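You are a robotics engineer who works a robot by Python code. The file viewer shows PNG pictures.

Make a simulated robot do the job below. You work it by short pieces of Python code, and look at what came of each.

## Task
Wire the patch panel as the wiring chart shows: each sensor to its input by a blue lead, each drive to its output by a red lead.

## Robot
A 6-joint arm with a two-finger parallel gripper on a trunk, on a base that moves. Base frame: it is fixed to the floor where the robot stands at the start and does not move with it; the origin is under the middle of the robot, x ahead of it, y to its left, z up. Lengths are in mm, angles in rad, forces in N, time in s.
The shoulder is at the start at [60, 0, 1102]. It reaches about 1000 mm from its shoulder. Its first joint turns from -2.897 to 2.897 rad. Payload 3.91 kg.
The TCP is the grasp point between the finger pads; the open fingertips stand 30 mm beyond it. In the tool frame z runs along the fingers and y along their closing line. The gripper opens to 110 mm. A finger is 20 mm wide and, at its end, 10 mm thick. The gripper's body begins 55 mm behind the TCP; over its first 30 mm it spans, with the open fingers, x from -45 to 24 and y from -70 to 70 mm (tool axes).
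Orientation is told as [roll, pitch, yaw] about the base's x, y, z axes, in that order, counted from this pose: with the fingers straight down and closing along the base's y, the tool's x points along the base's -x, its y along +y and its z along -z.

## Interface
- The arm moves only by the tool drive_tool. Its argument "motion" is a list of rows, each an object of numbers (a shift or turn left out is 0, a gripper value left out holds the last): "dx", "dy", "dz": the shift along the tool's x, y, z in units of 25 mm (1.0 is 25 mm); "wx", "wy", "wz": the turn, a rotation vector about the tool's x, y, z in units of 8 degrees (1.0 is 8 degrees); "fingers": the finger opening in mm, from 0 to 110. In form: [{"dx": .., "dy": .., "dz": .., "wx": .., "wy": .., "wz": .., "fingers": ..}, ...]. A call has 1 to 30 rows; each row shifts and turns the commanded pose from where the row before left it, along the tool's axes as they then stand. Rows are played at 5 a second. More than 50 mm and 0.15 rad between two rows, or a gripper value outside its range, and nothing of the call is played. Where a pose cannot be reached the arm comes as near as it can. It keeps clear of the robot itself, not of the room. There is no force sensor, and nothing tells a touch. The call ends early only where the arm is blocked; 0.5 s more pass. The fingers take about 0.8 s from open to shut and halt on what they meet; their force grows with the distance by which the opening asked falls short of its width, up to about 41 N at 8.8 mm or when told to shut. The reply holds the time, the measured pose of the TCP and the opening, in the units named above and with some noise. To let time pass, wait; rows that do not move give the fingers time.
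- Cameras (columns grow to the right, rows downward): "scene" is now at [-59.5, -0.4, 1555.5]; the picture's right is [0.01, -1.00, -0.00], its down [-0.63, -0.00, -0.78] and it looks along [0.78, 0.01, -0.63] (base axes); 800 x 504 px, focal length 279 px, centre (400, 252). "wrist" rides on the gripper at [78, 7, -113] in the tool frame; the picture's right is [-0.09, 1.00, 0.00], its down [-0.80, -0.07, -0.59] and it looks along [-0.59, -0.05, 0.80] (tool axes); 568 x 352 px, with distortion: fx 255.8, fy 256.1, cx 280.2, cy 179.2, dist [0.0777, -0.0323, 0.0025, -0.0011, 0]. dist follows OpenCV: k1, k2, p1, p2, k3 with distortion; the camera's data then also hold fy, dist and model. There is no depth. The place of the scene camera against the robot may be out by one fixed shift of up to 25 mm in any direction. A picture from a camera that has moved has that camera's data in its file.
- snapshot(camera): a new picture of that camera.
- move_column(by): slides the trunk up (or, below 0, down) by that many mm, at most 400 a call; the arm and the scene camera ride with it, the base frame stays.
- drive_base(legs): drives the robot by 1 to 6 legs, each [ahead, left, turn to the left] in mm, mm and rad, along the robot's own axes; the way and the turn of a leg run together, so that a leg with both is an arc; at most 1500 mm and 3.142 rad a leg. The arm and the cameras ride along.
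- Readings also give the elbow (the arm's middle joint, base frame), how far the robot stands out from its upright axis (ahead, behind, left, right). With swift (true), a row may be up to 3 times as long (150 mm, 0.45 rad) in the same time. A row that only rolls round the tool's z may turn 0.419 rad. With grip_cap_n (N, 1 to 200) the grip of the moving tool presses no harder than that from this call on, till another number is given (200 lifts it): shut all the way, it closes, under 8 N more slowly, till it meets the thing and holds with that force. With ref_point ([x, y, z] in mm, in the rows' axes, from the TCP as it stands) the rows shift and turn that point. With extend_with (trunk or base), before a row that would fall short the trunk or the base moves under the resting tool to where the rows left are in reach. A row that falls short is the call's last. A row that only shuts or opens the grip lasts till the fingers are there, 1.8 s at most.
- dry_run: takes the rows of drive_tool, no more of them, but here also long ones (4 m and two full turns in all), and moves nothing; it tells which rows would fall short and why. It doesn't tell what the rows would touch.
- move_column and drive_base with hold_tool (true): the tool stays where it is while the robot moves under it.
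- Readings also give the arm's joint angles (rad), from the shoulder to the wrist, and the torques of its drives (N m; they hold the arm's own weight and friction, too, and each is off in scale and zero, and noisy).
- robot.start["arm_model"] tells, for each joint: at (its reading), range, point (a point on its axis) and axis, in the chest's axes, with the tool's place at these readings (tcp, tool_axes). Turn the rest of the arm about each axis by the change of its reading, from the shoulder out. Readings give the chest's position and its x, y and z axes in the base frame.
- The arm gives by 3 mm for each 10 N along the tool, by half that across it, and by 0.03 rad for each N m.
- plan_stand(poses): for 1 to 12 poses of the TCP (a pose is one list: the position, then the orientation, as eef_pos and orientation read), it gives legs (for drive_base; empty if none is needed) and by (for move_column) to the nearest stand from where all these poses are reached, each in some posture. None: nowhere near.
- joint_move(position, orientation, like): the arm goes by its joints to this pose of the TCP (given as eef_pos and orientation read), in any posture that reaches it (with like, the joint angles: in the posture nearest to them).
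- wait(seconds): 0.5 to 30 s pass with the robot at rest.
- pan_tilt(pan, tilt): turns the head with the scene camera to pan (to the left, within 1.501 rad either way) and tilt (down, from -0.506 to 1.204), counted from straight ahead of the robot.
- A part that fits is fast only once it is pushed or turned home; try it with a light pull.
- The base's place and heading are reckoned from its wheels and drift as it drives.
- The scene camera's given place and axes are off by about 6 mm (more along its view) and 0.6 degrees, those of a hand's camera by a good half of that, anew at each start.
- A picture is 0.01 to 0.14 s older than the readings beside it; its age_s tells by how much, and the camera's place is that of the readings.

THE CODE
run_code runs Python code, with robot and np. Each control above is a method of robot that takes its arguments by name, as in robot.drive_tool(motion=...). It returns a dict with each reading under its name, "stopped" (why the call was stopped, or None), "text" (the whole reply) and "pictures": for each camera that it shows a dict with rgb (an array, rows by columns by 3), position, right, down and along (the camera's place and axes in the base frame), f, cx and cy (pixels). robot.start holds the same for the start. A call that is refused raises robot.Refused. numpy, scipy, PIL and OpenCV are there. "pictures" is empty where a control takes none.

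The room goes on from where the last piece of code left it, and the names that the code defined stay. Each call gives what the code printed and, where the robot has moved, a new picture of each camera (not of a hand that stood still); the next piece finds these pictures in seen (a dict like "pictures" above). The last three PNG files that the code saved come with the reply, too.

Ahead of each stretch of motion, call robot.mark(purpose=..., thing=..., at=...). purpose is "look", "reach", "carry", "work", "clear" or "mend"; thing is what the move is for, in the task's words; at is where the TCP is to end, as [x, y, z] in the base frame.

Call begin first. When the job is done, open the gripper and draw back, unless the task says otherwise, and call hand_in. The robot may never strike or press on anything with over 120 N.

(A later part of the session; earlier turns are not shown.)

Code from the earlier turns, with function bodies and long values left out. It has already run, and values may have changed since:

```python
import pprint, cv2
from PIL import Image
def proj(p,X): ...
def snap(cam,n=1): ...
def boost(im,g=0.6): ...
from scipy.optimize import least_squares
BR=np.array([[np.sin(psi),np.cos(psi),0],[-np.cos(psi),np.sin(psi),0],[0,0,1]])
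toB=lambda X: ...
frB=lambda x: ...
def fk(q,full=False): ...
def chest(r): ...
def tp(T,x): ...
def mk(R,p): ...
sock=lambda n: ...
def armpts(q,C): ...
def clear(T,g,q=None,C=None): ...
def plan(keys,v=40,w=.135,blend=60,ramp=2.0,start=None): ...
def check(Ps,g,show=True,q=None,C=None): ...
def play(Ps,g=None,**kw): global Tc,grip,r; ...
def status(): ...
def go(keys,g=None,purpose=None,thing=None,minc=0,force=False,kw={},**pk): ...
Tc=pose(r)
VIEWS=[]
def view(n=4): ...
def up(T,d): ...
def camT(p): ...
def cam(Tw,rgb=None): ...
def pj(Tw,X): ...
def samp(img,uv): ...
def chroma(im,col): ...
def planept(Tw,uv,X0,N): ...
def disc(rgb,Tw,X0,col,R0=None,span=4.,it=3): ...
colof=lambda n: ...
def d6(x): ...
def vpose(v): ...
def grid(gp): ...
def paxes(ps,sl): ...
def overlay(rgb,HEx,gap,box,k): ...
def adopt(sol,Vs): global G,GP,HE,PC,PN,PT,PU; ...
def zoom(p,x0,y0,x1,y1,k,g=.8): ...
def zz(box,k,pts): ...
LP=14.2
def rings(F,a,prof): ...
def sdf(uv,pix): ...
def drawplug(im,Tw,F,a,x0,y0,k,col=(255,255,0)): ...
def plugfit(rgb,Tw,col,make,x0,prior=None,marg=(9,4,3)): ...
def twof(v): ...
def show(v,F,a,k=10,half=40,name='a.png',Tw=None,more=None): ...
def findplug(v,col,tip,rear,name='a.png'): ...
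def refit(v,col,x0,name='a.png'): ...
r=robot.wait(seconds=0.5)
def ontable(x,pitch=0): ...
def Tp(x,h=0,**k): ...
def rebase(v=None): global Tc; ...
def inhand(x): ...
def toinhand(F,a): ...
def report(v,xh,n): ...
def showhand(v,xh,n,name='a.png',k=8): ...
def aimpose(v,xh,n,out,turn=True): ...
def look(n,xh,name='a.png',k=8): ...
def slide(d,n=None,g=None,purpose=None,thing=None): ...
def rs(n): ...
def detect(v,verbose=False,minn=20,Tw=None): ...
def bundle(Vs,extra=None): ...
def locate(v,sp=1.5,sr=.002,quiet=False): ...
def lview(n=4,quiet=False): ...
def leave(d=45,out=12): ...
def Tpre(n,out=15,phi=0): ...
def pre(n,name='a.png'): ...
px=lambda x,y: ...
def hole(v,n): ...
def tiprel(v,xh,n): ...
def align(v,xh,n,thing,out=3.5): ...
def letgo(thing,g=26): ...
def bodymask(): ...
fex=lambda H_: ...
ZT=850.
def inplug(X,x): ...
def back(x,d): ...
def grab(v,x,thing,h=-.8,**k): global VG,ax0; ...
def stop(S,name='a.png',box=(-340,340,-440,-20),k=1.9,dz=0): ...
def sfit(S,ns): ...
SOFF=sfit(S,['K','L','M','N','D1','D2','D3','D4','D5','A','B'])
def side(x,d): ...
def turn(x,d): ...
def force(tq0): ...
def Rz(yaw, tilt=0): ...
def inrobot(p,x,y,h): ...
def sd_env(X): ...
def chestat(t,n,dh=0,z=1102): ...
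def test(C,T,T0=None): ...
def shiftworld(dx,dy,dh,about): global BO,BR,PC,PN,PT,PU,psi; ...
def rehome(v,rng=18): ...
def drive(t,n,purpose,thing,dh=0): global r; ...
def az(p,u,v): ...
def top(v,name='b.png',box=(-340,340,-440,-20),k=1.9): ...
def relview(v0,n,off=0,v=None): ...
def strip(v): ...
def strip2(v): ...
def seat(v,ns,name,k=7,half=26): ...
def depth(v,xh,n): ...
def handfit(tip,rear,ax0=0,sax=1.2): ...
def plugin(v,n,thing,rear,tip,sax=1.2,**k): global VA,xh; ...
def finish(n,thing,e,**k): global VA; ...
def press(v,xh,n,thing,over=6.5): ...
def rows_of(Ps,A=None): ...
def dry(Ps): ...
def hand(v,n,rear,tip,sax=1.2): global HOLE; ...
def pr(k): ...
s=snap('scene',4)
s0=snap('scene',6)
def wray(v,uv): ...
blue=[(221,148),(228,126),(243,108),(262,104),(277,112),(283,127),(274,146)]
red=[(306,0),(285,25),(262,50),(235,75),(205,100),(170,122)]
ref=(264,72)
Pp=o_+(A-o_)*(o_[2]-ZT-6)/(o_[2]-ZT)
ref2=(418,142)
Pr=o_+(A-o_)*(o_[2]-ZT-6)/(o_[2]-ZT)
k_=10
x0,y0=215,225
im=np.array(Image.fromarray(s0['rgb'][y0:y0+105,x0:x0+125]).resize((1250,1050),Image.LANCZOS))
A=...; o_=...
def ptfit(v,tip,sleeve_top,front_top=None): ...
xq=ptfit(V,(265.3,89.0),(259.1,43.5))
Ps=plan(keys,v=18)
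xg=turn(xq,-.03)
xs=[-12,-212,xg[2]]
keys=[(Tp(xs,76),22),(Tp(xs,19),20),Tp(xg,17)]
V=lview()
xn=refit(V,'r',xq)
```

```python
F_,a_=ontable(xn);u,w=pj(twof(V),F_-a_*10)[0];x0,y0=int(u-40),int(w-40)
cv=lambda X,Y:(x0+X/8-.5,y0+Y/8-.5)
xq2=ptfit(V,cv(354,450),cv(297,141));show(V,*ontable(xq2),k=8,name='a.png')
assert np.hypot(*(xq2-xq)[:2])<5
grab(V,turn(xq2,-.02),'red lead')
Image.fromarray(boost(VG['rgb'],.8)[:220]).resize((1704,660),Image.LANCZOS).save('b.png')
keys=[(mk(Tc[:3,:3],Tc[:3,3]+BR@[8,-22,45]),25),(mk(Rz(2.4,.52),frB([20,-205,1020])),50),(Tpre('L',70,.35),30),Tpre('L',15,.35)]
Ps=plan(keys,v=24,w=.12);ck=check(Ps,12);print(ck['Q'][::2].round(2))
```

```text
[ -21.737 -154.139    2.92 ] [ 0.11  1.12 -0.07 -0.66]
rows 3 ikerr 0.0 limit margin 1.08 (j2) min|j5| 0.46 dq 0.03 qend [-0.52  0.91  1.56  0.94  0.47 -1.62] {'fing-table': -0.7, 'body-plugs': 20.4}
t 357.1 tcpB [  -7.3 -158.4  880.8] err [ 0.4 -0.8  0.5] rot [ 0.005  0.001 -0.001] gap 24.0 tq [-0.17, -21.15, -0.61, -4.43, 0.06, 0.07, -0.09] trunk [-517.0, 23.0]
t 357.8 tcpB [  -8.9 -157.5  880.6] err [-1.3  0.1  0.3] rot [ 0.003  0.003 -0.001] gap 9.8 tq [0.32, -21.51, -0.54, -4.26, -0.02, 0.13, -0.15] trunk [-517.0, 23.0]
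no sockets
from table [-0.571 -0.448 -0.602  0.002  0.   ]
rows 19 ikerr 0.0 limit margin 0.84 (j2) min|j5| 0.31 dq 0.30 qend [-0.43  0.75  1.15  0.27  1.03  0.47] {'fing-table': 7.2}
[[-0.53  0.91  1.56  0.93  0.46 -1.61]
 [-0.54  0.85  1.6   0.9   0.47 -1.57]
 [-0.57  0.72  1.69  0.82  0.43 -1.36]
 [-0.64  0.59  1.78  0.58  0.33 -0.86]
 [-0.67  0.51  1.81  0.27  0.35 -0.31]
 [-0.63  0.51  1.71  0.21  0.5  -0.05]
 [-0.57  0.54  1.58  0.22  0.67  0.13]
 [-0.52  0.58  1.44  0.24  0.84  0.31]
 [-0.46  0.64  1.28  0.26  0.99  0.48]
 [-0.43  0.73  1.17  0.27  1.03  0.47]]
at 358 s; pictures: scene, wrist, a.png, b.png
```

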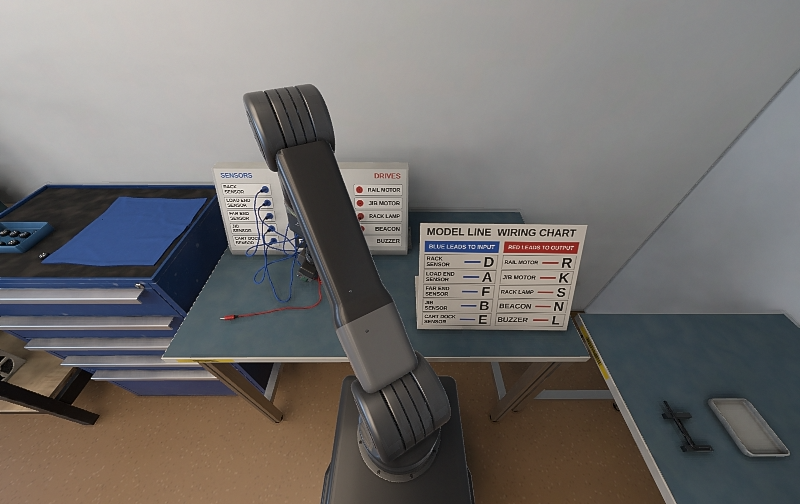

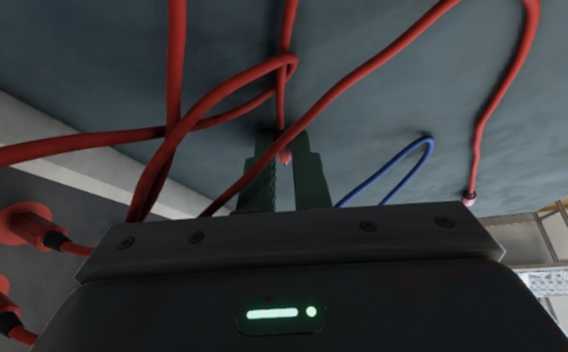

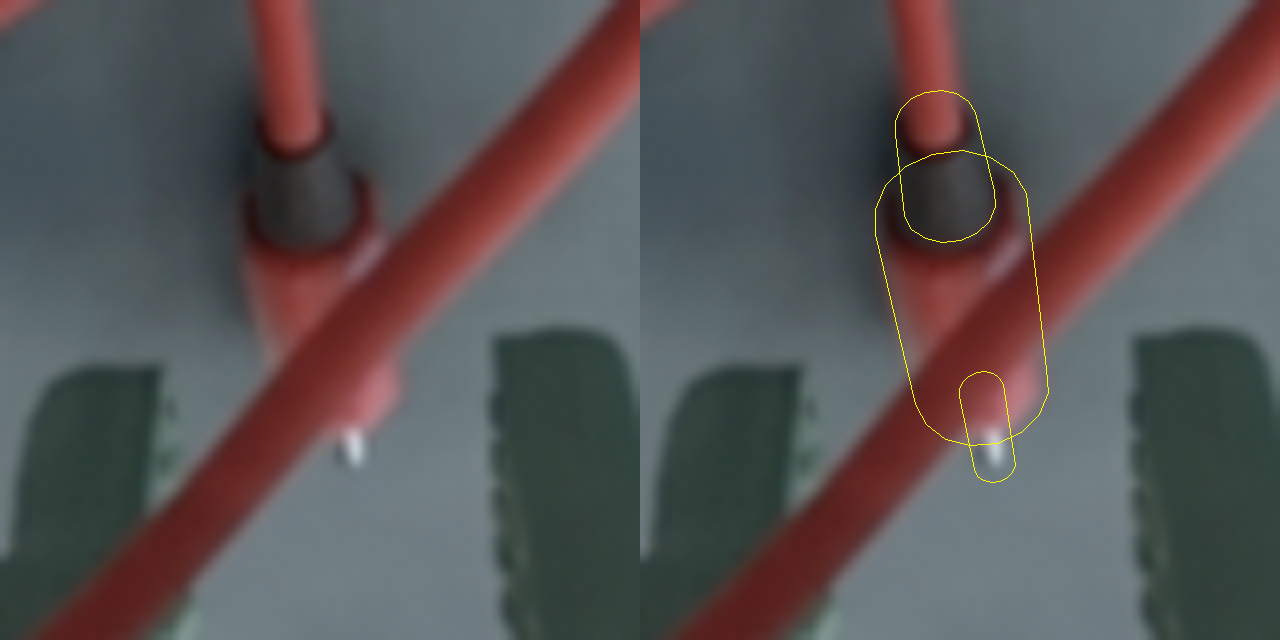

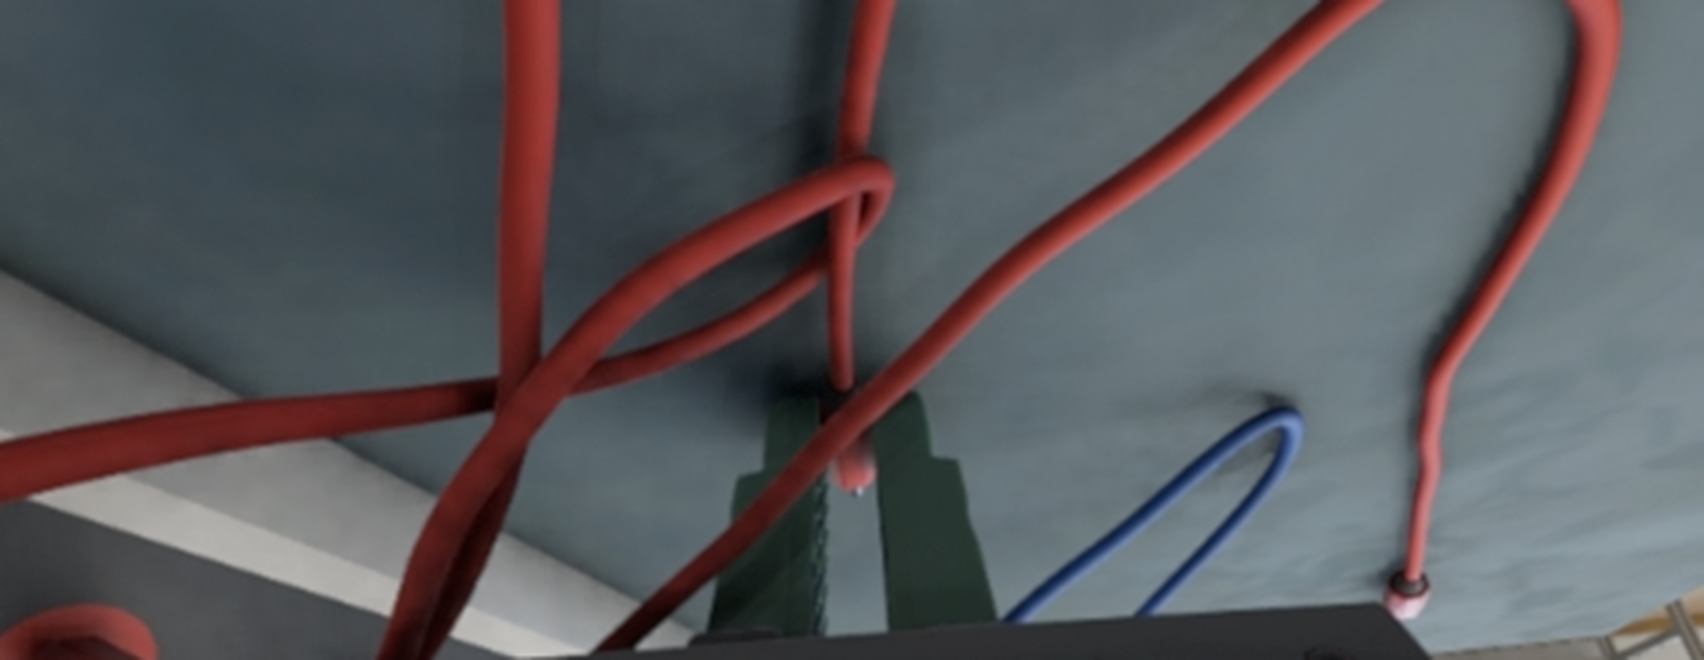

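```python
keys=[(mk(Tc[:3,:3],Tc[:3,3]+BR@[-3,-28,50]),25),(mk(Rz(2.4,.48),frB([-25,-205,1035])),50),(Tpre('L',70,.35),30),Tpre('L',15,.35)]
go(keys,purpose='carry',thing='red lead',v=22,w=.11,minc=-2)
V=pre('L')
s=snap('scene',4);Image.fromarray(s['rgb'][130:390,150:450]).resize((1200,1040),Image.LANCZOS).save('c.png')
```

```text
rows 21 ikerr 0.0 limit margin 0.89 (j2) min|j5| 0.35 dq 0.31 qend [-0.43  0.75  1.15  0.27  1.03  0.47] {'fing-table': 6.5}
t 362.4 tcpB [  43.   -21.1 1075.9] err [ 2.  -0.  -0.7] rot [-0.001  0.001  0.004] gap 9.8 tq [-0.2, -22.99, -0.87, -8.61, -0.56, -0.14, -0.12] trunk [-517.0, 23.0]
locate {'S1': 35, 'S2': 35, 'S3': 33, 'S4': 34, 'A': 28, 'B': 35, 'C': 48, 'D': 32, 'E': 32, 'F': 25, 'L': 24, 'N': 31, 'D3': 34, 'D4': 33, 'D5': 34} shift [ 1.53 -1.38  2.3 ] [-0.    -0.     0.002] res 0.24
at 363 s; pictures: scene, wrist, a.png, c.png
```

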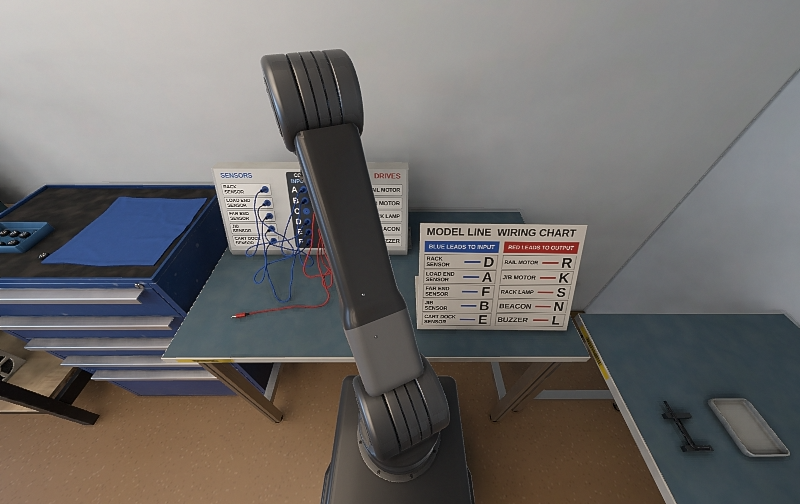

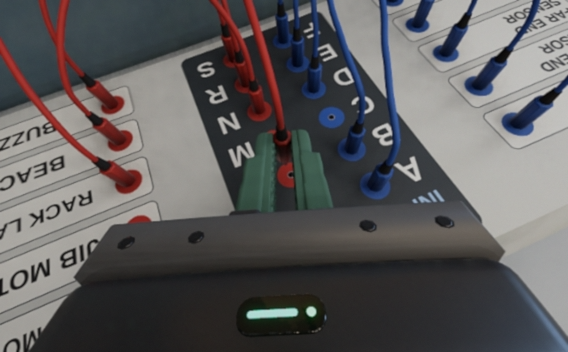

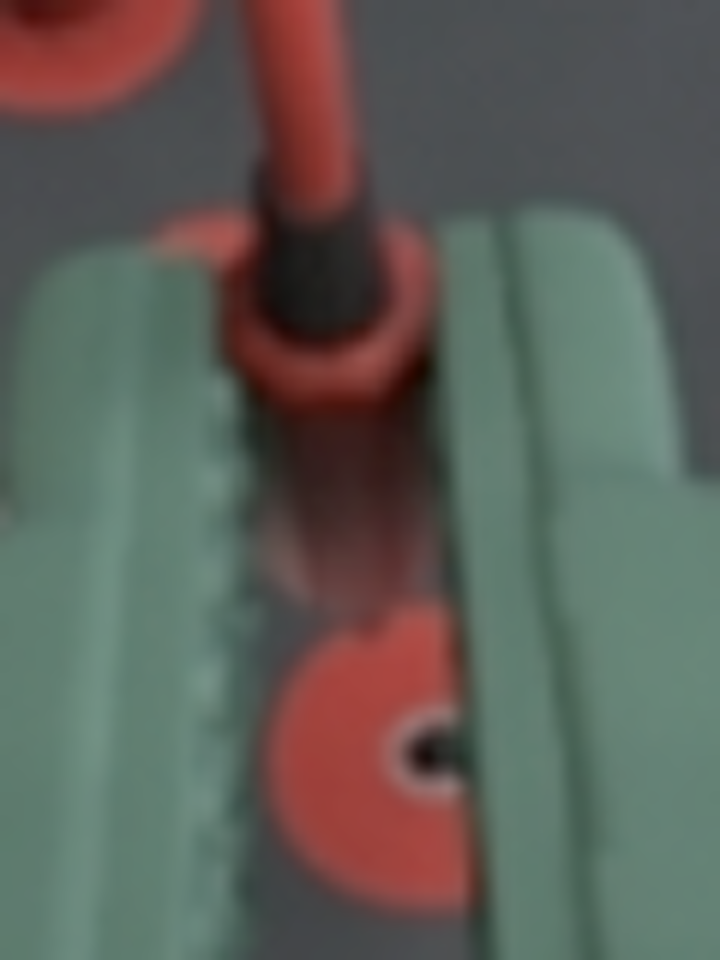

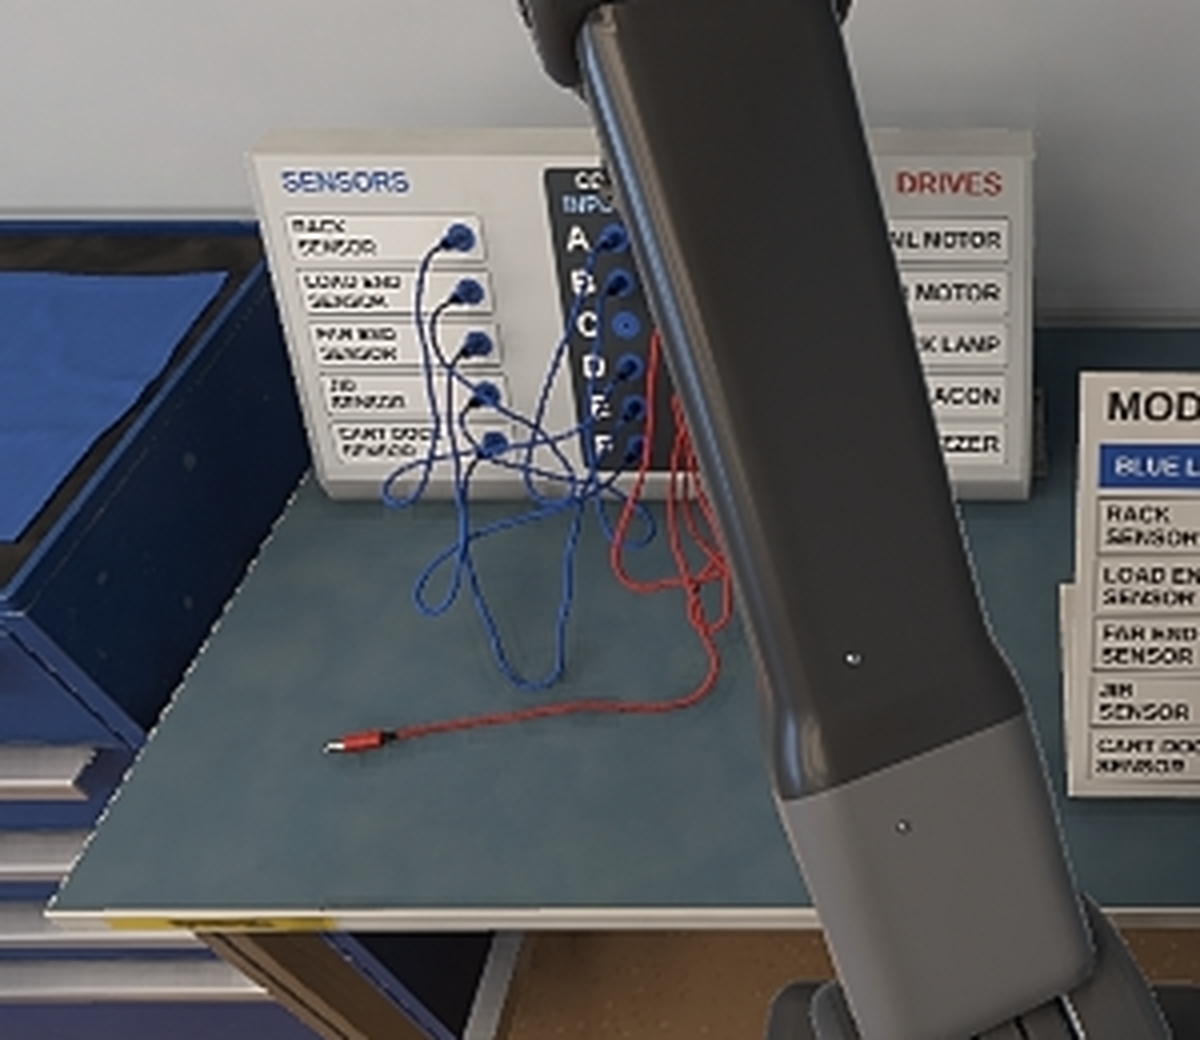

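```python
Image.fromarray(np.concatenate([zoom(VG,255,112,315,192,12,.6),zoom(V,255,112,315,192,12,.7)],1)).save('a.png')
g_=V['rgb'].astype(float)
print(g_[160:169,281:290,0].round(0));print(g_[160:169,281:290,1].round(0))
```

```text
[[ 65.  66.  67.  67.  67.  66.  64.  67.  68.]
 [ 66.  68.  70.  70.  70.  70.  71.  74.  76.]
 [ 59.  66.  70.  71.  71.  75.  84.  96. 100.]
 [ 53.  62.  70.  72.  73.  82. 102. 122. 129.]
 [ 56.  69.  84.  88.  87.  98. 120. 137. 143.]
 [ 73.  96. 113. 116. 114. 122. 136. 144. 147.]
 [ 99. 119. 131. 134. 134. 137. 143. 146. 146.]
 [119. 132. 139. 139. 140. 141. 143. 144. 144.]
 [128. 135. 139. 141. 141. 142. 143. 143. 143.]]
[[36. 36. 36. 34. 33. 31. 29. 33. 41.]
 [40. 40. 39. 37. 35. 33. 32. 35. 41.]
 [40. 43. 42. 39. 36. 35. 37. 42. 45.]
 [41. 41. 41. 37. 33. 33. 41. 49. 50.]
 [39. 40. 42. 38. 32. 34. 43. 47. 47.]
 [41. 45. 48. 45. 38. 40. 45. 45. 45.]
 [44. 46. 45. 43. 42. 42. 43. 43. 42.]
 [45. 43. 42. 40. 41. 41. 41. 41. 41.]
 [41. 39. 39. 40. 40. 41. 41. 41. 41.]]
at 363 s; pictures: a.png
```

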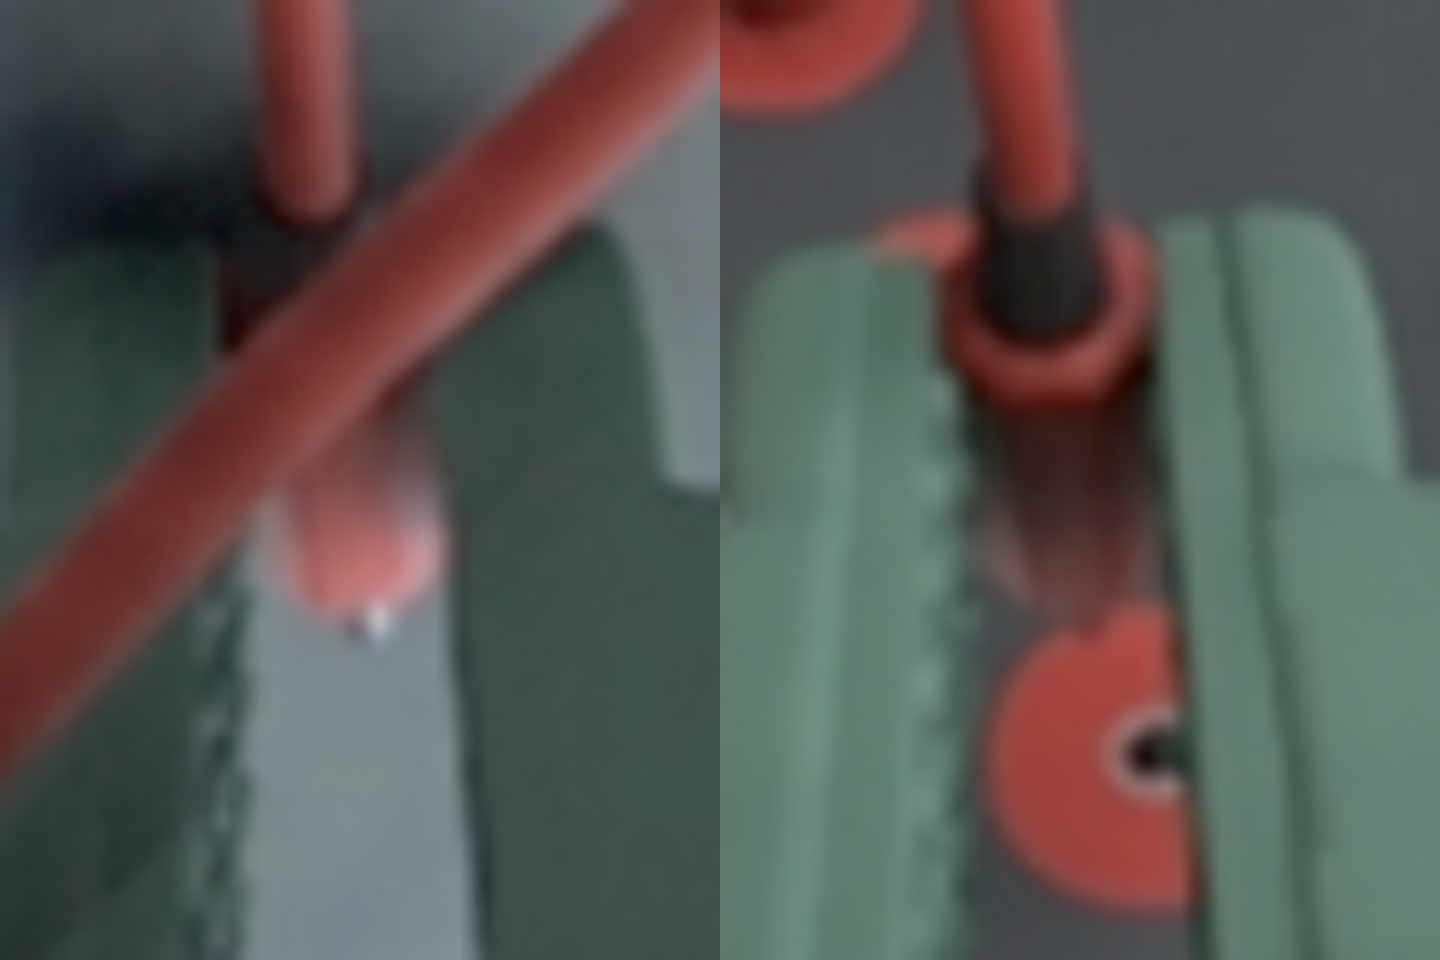

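```python
HOLE=(432,751)
plugin(V,'L','red lead',(323,342),(367,643),sax=1.6)
```

```text
in hand [ 0.44  -0.066 -0.485 -0.053  0.001] [ 0.  -0.   0.  -0.1  0.6  0.4]
hole [291.395 174.306] model [290.726 174.326] contrast 61
tip rel. socket (t,u,out) [ 2.57 -2.44 15.81] axis [-0.015 -0.05  -0.999]
rows 3 ikerr 0.0 limit margin 0.98 (j4) min|j5| 0.96 dq 0.03 qend [-0.44  0.75  1.16  0.24  0.96  0.49] {'fing-panel': 24.2}
t 363.5 tcpB [  40.2  -10.6 1073. ] err [-0.3  2.5  1.2] rot [-0.003  0.001 -0.002] gap 9.8 tq [-0.13, -23.01, -0.83, -8.8, -0.62, -0.13, -0.09] trunk [-517.0, 23.0]
aligned [0.63 1.51 4.65] (14, 0.19)
rows 2 ikerr 0.0 limit margin 1.04 (j4) min|j5| 0.96 dq 0.00 qend [-0.43  0.76  1.16  0.25  0.96  0.49] {'fing-panel': 22.2}
t 364.3 tcpB [  38.7   -9.9 1070.1] err [-1.8  1.4 -0.8] rot [ 0.     0.004 -0.004] gap 9.8 tq [0.66, -22.98, -0.63, -8.3, -0.48, -0.19, -0.17] trunk [-517.0, 23.0]
aligned [-0.57 -0.09  2.13] (15, 0.07)
pressed [ -0.14   0.21 -14.4 ] depth -14.8 (14, 0.08) N 12.4
pulled 8.5 [ -0.1    0.3  -14.33] depth -14.9 N -2.9 (14, 0.1)
HOLDS
at 367 s; pictures: scene, wrist, a.png, b.png
```

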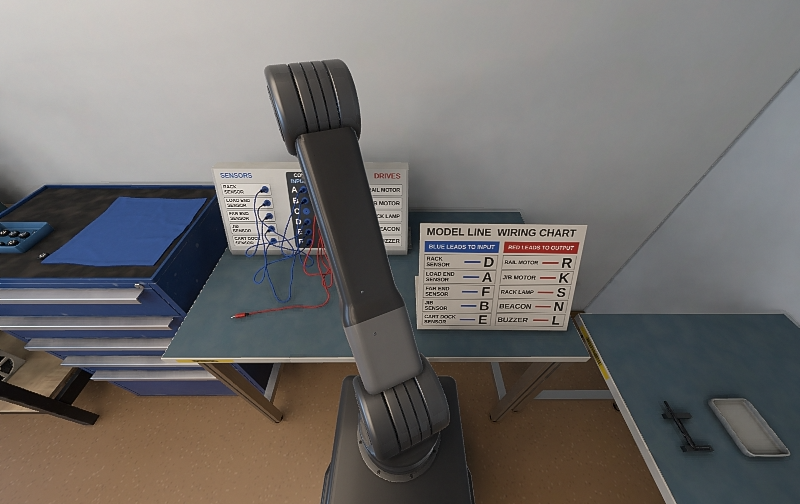

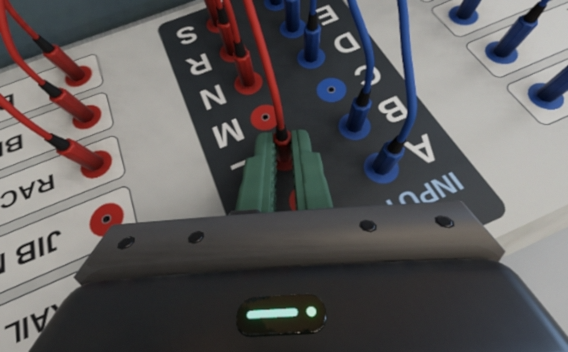

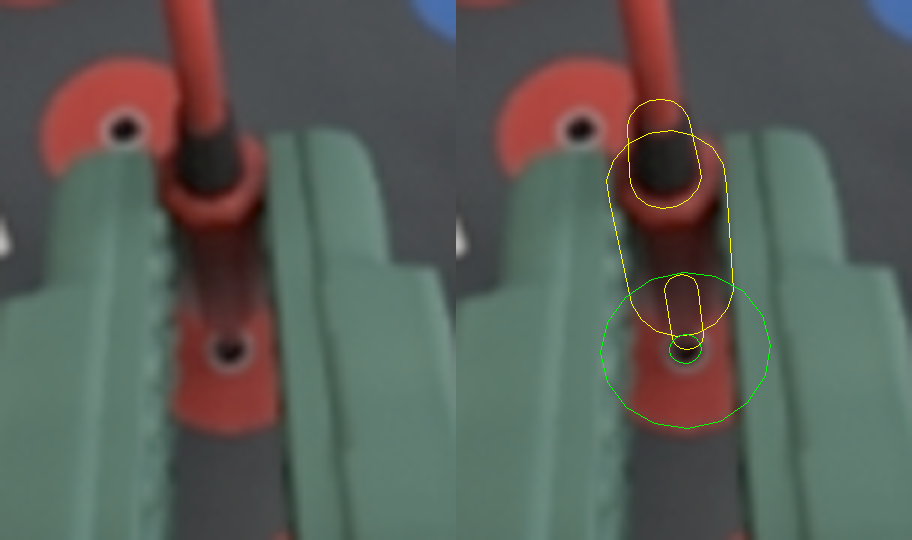

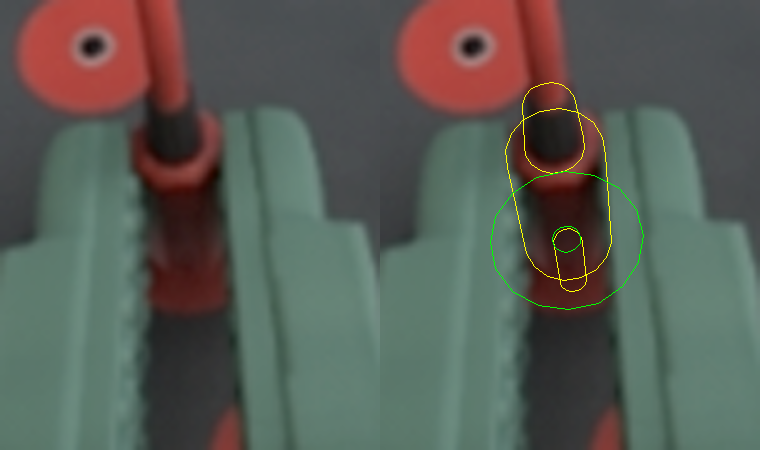

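```python
C=chest(r);x5=[698,-57,.12]
for da in (-.3,-.4,-.5,-.6):
    T=Tp(turn(x5,da),-.8);q,e,cl=test(C,T);A_=armpts(q,C);B_=toB(A_)
    el,w5=B_[8],B_[15];L_=el+(w5-el)*np.linspace(0,1,100)[:,None]
    d=np.hypot(L_[:,1]+181,L_[:,2]-1108);i=d.argmin()
    print(da,q,cl,'elbow',el.round(),'wrist',w5.round(),B_[16].round(),'closest',L_[i].round(),d[i].round(),'frac',i)
print(robot.start['arm_model'])
```

```text
-0.3 [ 0.41  1.17  1.18 -0.74  0.81  1.86] {'body-chart': 32, 'arm-chart': 0} elbow [ 435. -246. 1316.] wrist [ 524.  -44. 1028.] [ 580.  -35. 1059.] closest [ 487. -128. 1147.] 66.0 frac 58
-0.4 [ 0.41  1.19  1.12 -0.69  0.88  1.91] {'body-chart': 34, 'arm-chart': 6} elbow [ 436. -243. 1309.] wrist [ 530.  -30. 1029.] [ 587.  -25. 1060.] closest [ 489. -122. 1151.] 72.0 frac 56
-0.5 [ 0.4   1.21  1.07 -0.65  0.96  1.96] {'body-chart': 37, 'arm-chart': 12} elbow [ 434. -237. 1301.] wrist [ 529.  -16. 1029.] [ 587.  -13. 1059.] closest [ 484. -121. 1158.] 78.0 frac 52
-0.6 [ 0.4   1.23  1.01 -0.62  1.03  2.  ] {'body-chart': 40, 'arm-chart': 19} elbow [ 436. -234. 1293.] wrist [ 535.   -3. 1031.] [ 593.   -2. 1060.] closest [ 485. -120. 1163.] 83.0 frac 49
{'at': [0.49812, 0.31276, 0.0, 1.28823, -0.00017, 1.5406, -0.49794], 'range': [[-2.86234, 2.86234], [-1.46608, 2.05949], [0.0, 0.0], [0.03491, 2.6529], [-2.86234, 2.86234], [-2.00713, 2.00713], [-3.00197, 3.00197]], 'point': [[59.5, 0.6, -179.8], [59.4, 0.7, 0.2], [94.2, -18.1, 122.9], [133.6, -39.5, 424.7], [233.5, -93.8, 371.4], [417.3, -267.9, 364.2], [417.4, -267.9, 294.2]], 'axis': [[0.0006, -0.0007, -1.0], [0.4777, 0.8785, -0.0003], [0.0, 0.0, 0.0], [0.4777, 0.8785, -0.0003], [0.8781, -0.4775, -0.0294], [0.4777, 0.8785, -0.0004], [0.0005, -0.0008, -1.0]], 'slides': [False, False, False, False, False, False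, False], 'tcp': [417.4, -268.0, 159.2], 'tool_axes': [[-1.0, 0.0001, -0.0005], [0.0001, 1.0, -0.0008], [0.0005, -0.0008, -1.0]]}
at 367 s; pictures: none, as the robot has not moved
```

```python
def fore(q,C):
    F,ax,pt=fk(q,True);a=ax[3];w5=pt[4]-ax[4]*((pt[4]-pt[3])@ax[4]);st=pt[3]+a*((pt[2]-pt[3])@a)
    return toB(tp(C,st+(w5-st)*np.linspace(0,1,100)[:,None]))
def dchart(L_): 
    d=np.sqrt((L_[:,1]+181)**2+(L_[:,2]-1108)**2+np.clip(np.abs(L_[:,0]-542)-210,0,None)**2);return d.min().round(),int(d.argmin())
for lab,Cc in (('here',C),('up23',up(C,23)),('fwd40',mk(C[:3,:3],C[:3,3]+BR@[0,40,23])),('t+200',mk(C[:3,:3],C[:3,3]+BR@[200,0,23])),('t+400',mk(C[:3,:3],C[:3,3]+BR@[400,0,23])),('t-150',mk(C[:3,:3],C[:3,3]+BR@[-150,0,23]))):
    print(lab,[dchart(fore(test(Cc,Tp(turn(x5,da),-.8))[0],Cc)) for da in (0,-.3,-.45,-.6,-.8,-1.1)])
# what was passed earlier
for lab,x_ in (('R4b',[492,-34,-1.52]),('R3',[403,151,1.94])):
    q=test(C,Tp(x_,-.8))[0];L_=fore(q,C);print(lab,dchart(L_),'panel',sd_env(frB(L_))['panel'].min().round())
```

```text
here [(np.float64(25.0), 65), (np.float64(46.0), 55), (np.float64(51.0), 51), (np.float64(58.0), 45), (np.float64(58.0), 38), (np.float64(49.0), 28)]
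up23 [(np.float64(27.0), 65), (np.float64(49.0), 57), (np.float64(56.0), 52), (np.float64(63.0), 46), (np.float64(62.0), 39), (np.float64(58.0), 29)]
fwd40 [(np.float64(31.0), 68), (np.float64(60.0), 59), (np.float64(72.0), 55), (np.float64(80.0), 49), (np.float64(85.0), 42), (np.float64(85.0), 33)]
t+200 [(np.float64(21.0), 72), (np.float64(50.0), 64), (np.float64(63.0), 60), (np.float64(72.0), 56), (np.float64(83.0), 50), (np.float64(89.0), 42)]
t+400 [(np.float64(16.0), 73), (np.float64(44.0), 66), (np.float64(55.0), 62), (np.float64(65.0), 58), (np.float64(76.0), 54), (np.float64(90.0), 46)]
t-150 [(np.float64(22.0), 53), (np.float64(29.0), 43), (np.float64(27.0), 37), (np.float64(21.0), 31), (np.float64(0.0), 23), (np.float64(67.0), 17)]
R4b (np.float64(77.0), 24) panel 102.0
R3 (np.float64(105.0), 37) panel 78.0
at 367 s; pictures: none, as the robot has not moved
```

```python
for al in (70,75,80,85,90):
    T=Tp(x5,0,al=np.radians(al));q,e,cl=test(C,T);print(al,q,e,cl,dchart(fore(q,C)),'tip',clear(T,24)['fing-table'].round(1))
for x_ in ([680,0,.12],[660,30,.12],[640,40,.4],[620,40,.7],[600,60,1.],[660,0,-.3],[640,20,-.3],[600,80,1.3],[560,100,1.5]):
    T=Tp(x_,0);q,e,cl=test(C,T);print(x_,q,e,cl,dchart(fore(q,C)))
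# add the true forearm axis to my clearance check
_clear0=clear
def clear(T,g,q=None,C=None):
    o=_clear0(T,g,q,C)
    if q is not None:
        for k_,v in sd_env(frB(fore(q,C)[::5])).items(): o['fore-'+k_]=v.min()-50
    return o
```

```text
70 [ 0.47  1.13  1.18 -0.46  0.69  1.31] 0.0 {'body-chart': 22, 'arm-chart': 2} (np.float64(49.0), 62) tip 1.6
75 [ 0.49  1.13  1.11 -0.31  0.77  1.16] 0.0 {'body-chart': 23, 'arm-chart': 13} (np.float64(61.0), 62) tip 2.4
80 [ 0.51  1.15  1.03 -0.18  0.86  1.05] 0.0 {'body-chart': 25, 'arm-chart': 22} (np.float64(67.0), 59) tip 3.3
85 [ 0.54  1.17  0.96 -0.08  0.96  0.96] 0.0 {'body-chart': 26, 'arm-chart': 28} (np.float64(69.0), 57) tip 4.1
90 [0.56 1.19 0.88 0.   1.07 0.89] 0.0 {'body-chart': 27, 'arm-chart': 29} (np.float64(73.0), 55) tip 5.0
[680, 0, 0.12] [ 0.37  1.19  1.13 -0.75  0.7   1.63] 0.0 {'arm-chart': 10} (np.float64(54.0), 51)
[660, 30, 0.12] [ 0.33  1.22  1.04 -0.71  0.76  1.62] 0.0 {'arm-chart': 28} (np.float64(64.0), 44)
[640, 40, 0.4] [ 0.32  1.18  1.16 -0.76  0.57  1.44] 0.0 {'arm-chart': 15} (np.float64(58.0), 51)
[620, 40, 0.7] [ 0.34  1.14  1.27 -0.77  0.37  1.21] 0.0 {'arm-chart': 3} (np.float64(46.0), 58)
[600, 60, 1.0] [ 0.33  1.13  1.23 -0.42  0.3   0.61] 0.0 {'arm-chart': 15} (np.float64(58.0), 57)
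[660, 0, -0.3] [ 0.32  1.26  0.94 -0.62  1.02  1.91] 0.0 {'arm-chart': 32} (np.float64(66.0), 38)
[640, 20, -0.3] [ 0.28  1.28  0.88 -0.6   1.07  1.91] 0.0 {'arm-chart': 38} (np.float64(70.0), 33)
[600, 80, 1.3] [ 0.37  1.15  1.07  0.13  0.4  -0.2 ] 0.0 {'arm-chart': 37} (np.float64(78.0), 52)
[560, 100, 1.5] [ 0.34  1.16  1.02  0.3   0.47 -0.5 ] 0.0 {} (np.float64(87.0), 49)
at 367 s; pictures: none, as the robot has not moved
```

```python
v_=[v_ for v_ in VIEWS if v_['gap']<3][-1];L_=fore(v_['q'],v_['C']);print(v_['q'])
sc=dict(s0,position=s0['position']+SOFF);uv=proj(sc,frB(L_))
print(((uv[::11]-[150,130]+.5)*4).round())
for p_ in ((120,425),(175,500),(225,570),(270,650),(345,765),(472,760)):
    u,w=np.array(p_)/4+[150,130]-.5;d=sc['along']+sc['right']*(u-sc['cx'])/sc['f']+sc['down']*(w-sc['cy'])/sc['f'];d/=np.linalg.norm(d)
    Y=frB(L_)-sc['position'];dd=np.linalg.norm(Y-(Y@d)[:,None]*d,axis=1);print(p_,dd.min().round(),dd.argmin())
for lab,dv in (('up23',[0,0,23]),('f25 up',[0,25,23]),('t100 f25 up',[100,25,23]),('t150 f25 up',[150,25,23]),('t200 f25 up',[200,25,23]),('t150 f25',[150,25,0]),('t150',[150,0,0])):
    Cc=mk(C[:3,:3],C[:3,3]+BR@dv)
    print(lab,[float(dchart(fore(test(Cc,Tp(turn(x5,da),-.8))[0],Cc))[0]) for da in (0,-.3,-.4,-.5,-.6)],'steep',[float(dchart(fore(test(Cc,Tp(x5,-4,al=np.radians(al)))[0],Cc))[0]) for al in (75,85)])
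```

```text
[-1.033  0.89   1.96  -0.569  0.747  2.813]
[[182. 222.]
 [227. 324.]
 [265. 407.]
 [296. 478.]
 [323. 538.]
 [346. 589.]
 [366. 634.]
 [383. 673.]
 [399. 708.]
 [413. 739.]]
(120, 425) 36.0 18
(175, 500) 34.0 29
(225, 570) 32.0 42
(270, 650) 33.0 60
(345, 765) 31.0 96
(472, 760) 31.0 99
up23 [27.0, 49.0, 54.0, 58.0, 63.0] steep [62.0, 73.0]
f25 up [31.0, 55.0, 62.0, 70.0, 74.0] steep [68.0, 79.0]
t100 f25 up [29.0, 58.0, 65.0, 73.0, 77.0] steep [67.0, 85.0]
t150 f25 up [27.0, 59.0, 68.0, 75.0, 83.0] steep [62.0, 86.0]
t200 f25 up [25.0, 56.0, 66.0, 75.0, 81.0] steep [60.0, 86.0]
t150 f25 [24.0, 53.0, 62.0, 68.0, 76.0] steep [62.0, 82.0]
t150 [23.0, 46.0, 55.0, 63.0, 67.0] steep [58.0, 75.0]
at 367 s; pictures: none, as the robot has not moved
```

```python
print(proj(sc,frB(np.array([[335,-181,1105],[750,-181,1105],[335,-328,850]]))))
xg=turn(x5,-.5)
keys=[(leave(),20),(mk(Rz(1.4,.6),frB([170,-60,1200])),70),(mk(Rz(.4,.45),frB([520,-20,1200])),90),(Tp(xg,170),50),Tp(xg,55)]
Ps=plan(keys);ck=check(Ps+[Tp(xg,25),Tp(xg,-.8)],32);print(ck['Q'][::2].round(2));dry(Ps+[Tp(xg,0)])
print([float(dchart(fore(q,C))[0]) for q in ck['Q']])
```

```text
[[419.504 224.434]
 [583.965 224.272]
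 [417.542 328.   ]]
rows 27 ikerr 0.0 limit margin 0.83 (j4) min|j5| 0.77 dq 0.17 qend [ 0.4   1.21  1.07 -0.65  0.96  1.96] {'fing-table': -0.7, 'fing-panel': 16.9, 'fing-plugs': 11.8, 'arm-chart': 12.4, 'fore-chart': 2.8}
[[-0.43  0.79  1.11  0.25  0.97  0.48]
 [-0.42  0.72  1.15  0.24  1.02  0.48]
 [-0.44  0.55  1.32 -0.01  0.9   0.6 ]
 [-0.43  0.42  1.51 -0.34  0.79  0.81]
 [-0.33  0.37  1.57 -0.49  0.79  0.96]
 [-0.19  0.4   1.51 -0.47  0.86  1.01]
 [-0.05  0.46  1.42 -0.45  0.94  1.05]
 [ 0.08  0.54  1.3  -0.43  1.04  1.11]
 [ 0.19  0.65  1.2  -0.46  1.11  1.25]
 [ 0.28  0.76  1.15 -0.51  1.13  1.45]
 [ 0.35  0.88  1.08 -0.55  1.17  1.66]
 [ 0.4   1.02  1.04 -0.58  1.14  1.81]
 [ 0.4   1.1   1.07 -0.61  1.05  1.88]
 [ 0.4   1.17  1.07 -0.64  0.99  1.93]]
every row is in reach
[318.0, 321.0, 330.0, 340.0, 344.0, 342.0, 331.0, 316.0, 300.0, 286.0, 275.0, 267.0, 262.0, 263.0, 264.0, 260.0, 250.0, 234.0, 215.0, 196.0, 178.0, 156.0, 131.0, 106.0, 91.0, 84.0, 67.0, 53.0]
at 367 s; pictures: scene, wrist
```

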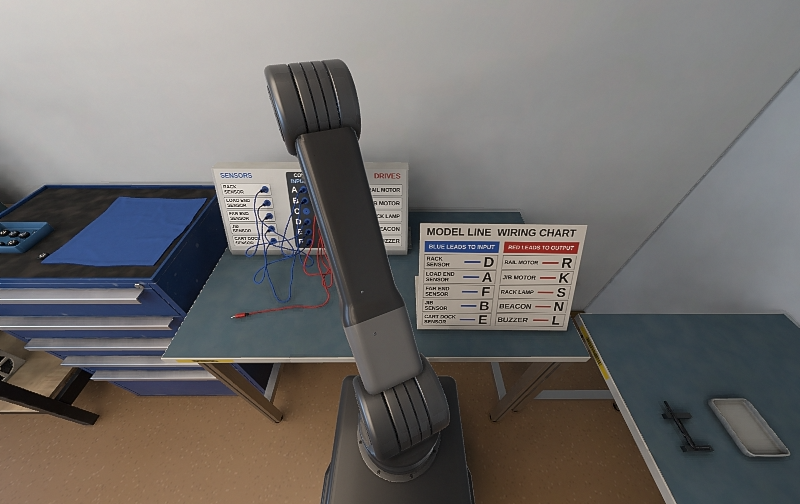

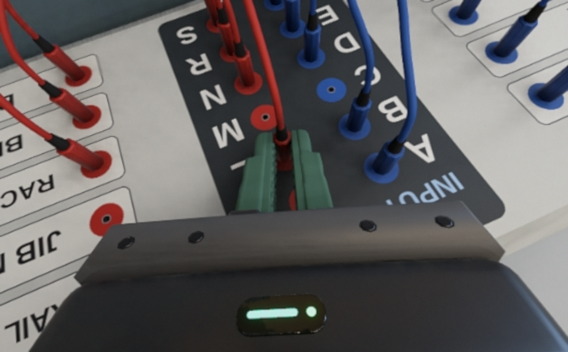

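```python
letgo('red lead',24)
keys=[(leave(),20),(mk(Rz(1.4,.6),frB([170,-60,1200])),70),(mk(Rz(.4,.45),frB([520,-20,1200])),90),(Tp(xg,170),50),Tp(xg,55)]
go(keys,g=[24]*8+[32],purpose='reach',thing='red lead',minc=-1)
V=lview();xn=refit(V,'r',x5);top(V,'b.png',(620,800,-160,0),6)
s=snap('scene',4);Image.fromarray(s['rgb'][100:350,380:620]).resize((960,1000),Image.LANCZOS).save('c.png')
```

```text
rows 25 ikerr 0.0 limit margin 0.83 (j4) min|j5| 0.77 dq 0.17 qend [ 0.4   1.12  1.07 -0.62  1.03  1.9 ] {'fing-panel': 14.4, 'fing-plugs': 10.0}
t 373.3 tcpB [686.7 -54.4 935.7] err [ 2.2 -2.8 -0.4] rot [ 0.002 -0.     0.002] gap 31.8 tq [0.11, -27.9, -0.7, -6.53, -1.0, 0.27, -0.07] trunk [-517.0, 23.0]
no sockets
plug [692.567 -55.567   0.092] from [698.   -57.     0.12] rms 0.182
at 373 s; pictures: scene, wrist, a.png, b.png, c.png
```

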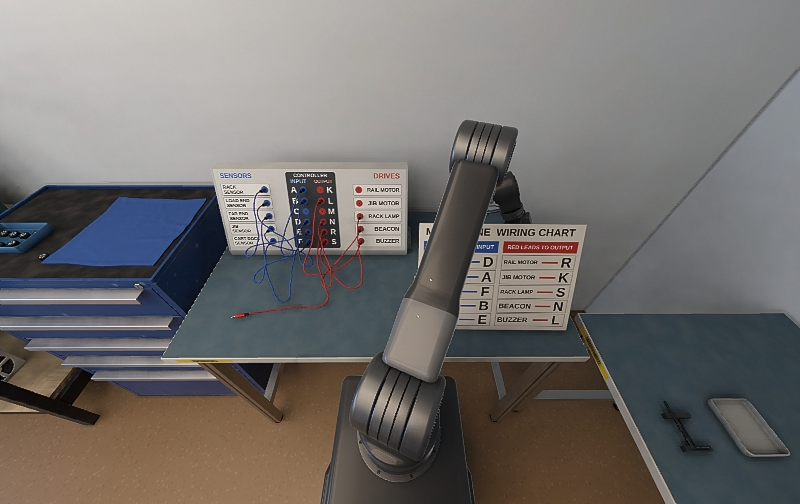

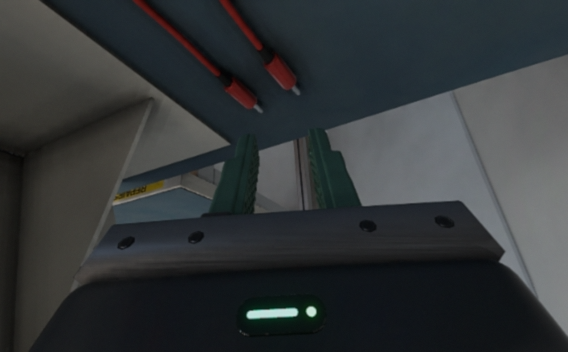

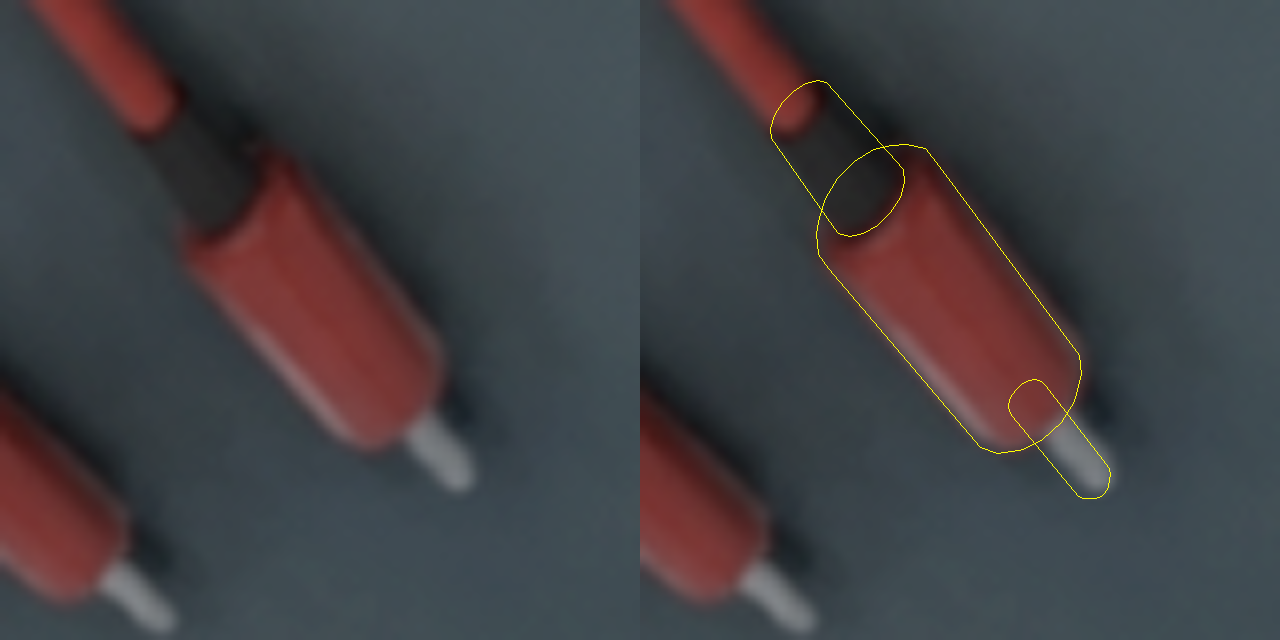

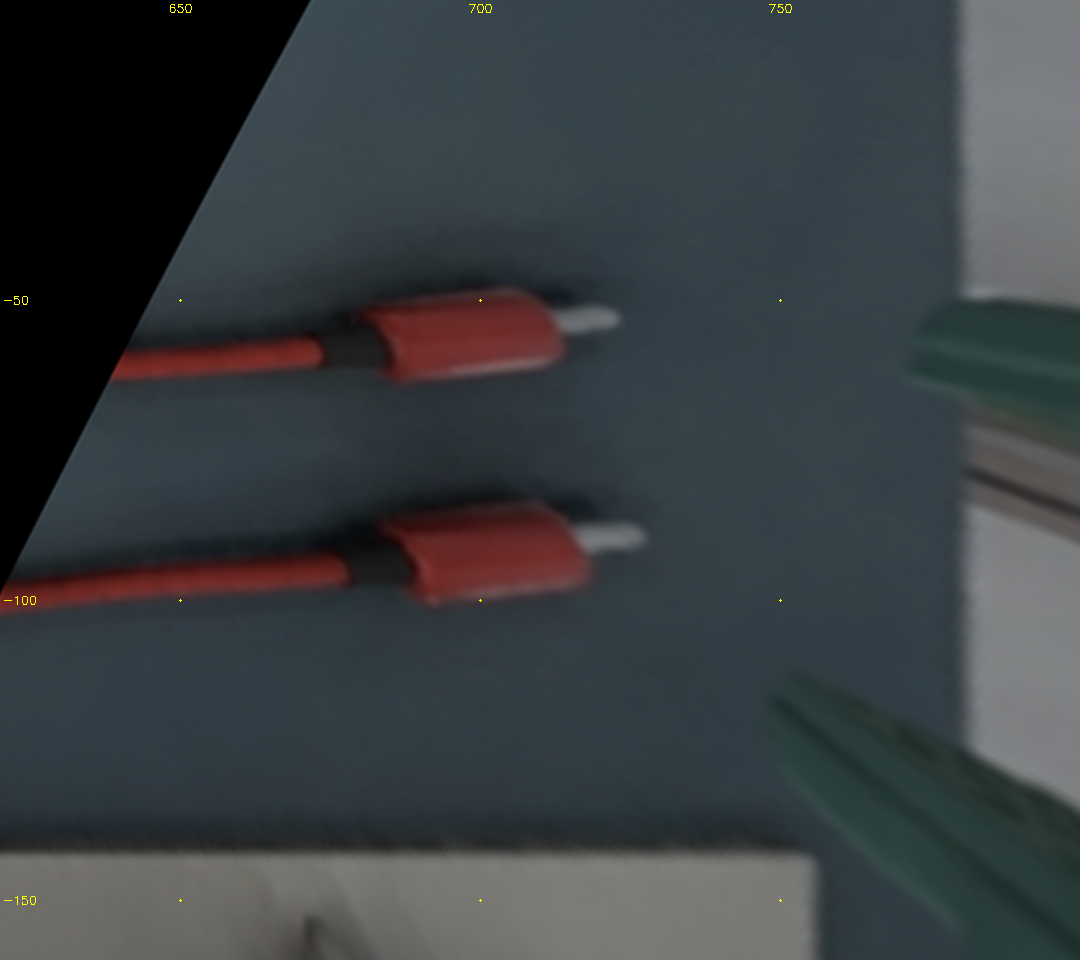

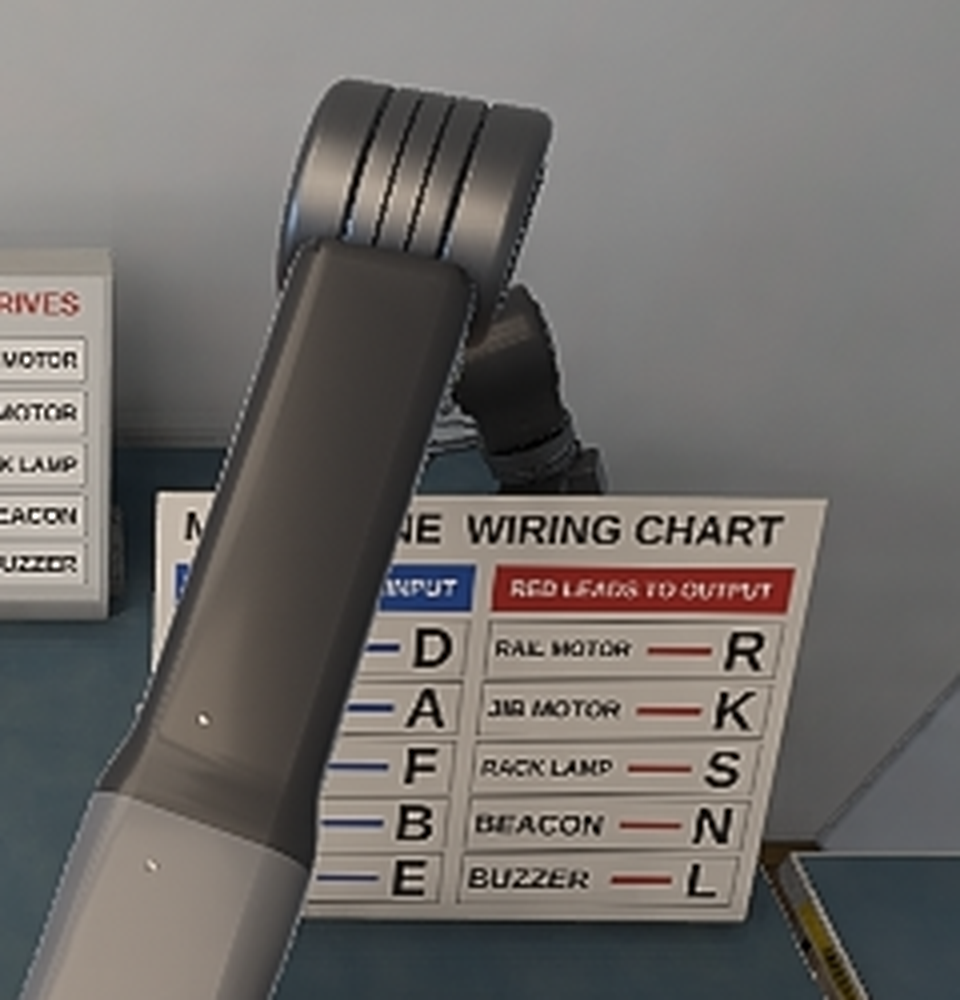

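```python
xf=back(xn,-1.5);xg=[xf[0],xf[1],-.39]
grab(V,xg,'red lead')
Image.fromarray(zoom(VG,255,112,315,192,12,.55)).save('a.png')
s2_=snap('scene',4);print('chart change',np.abs(s2_['rgb'][225:330,500:590].astype(float)-s['rgb'][225:330,500:590]).mean())
```

```text
rows 6 ikerr 0.0 limit margin 0.85 (j1) min|j5| 0.97 dq 0.02 qend [ 0.39  1.21  1.07 -0.65  0.97  1.97] {'fing-table': -0.7, 'arm-chart': 13.7, 'fore-chart': 3.7}
t 374.9 tcpB [679.5 -50.9 881.8] err [-1.1 -1.   1.5] rot [ 0.001 -0.     0.001] gap 31.8 tq [-0.07, -25.79, -0.67, -5.89, -0.6, 0.12, -0.1] trunk [-517.0, 23.0]
t 375.7 tcpB [678.5 -50.7 881. ] err [-2.2 -0.8  0.7] rot [ 0.001 -0.     0.001] gap 10.0 tq [0.78, -26.35, -0.8, -4.95, -0.43, 0.25, -0.18] trunk [-517.0, 23.0]
no sockets
from table [ 2.725 -0.419  0.966  0.     0.002]
chart change 3.1670546737213403
at 376 s; pictures: scene, wrist, a.png
```

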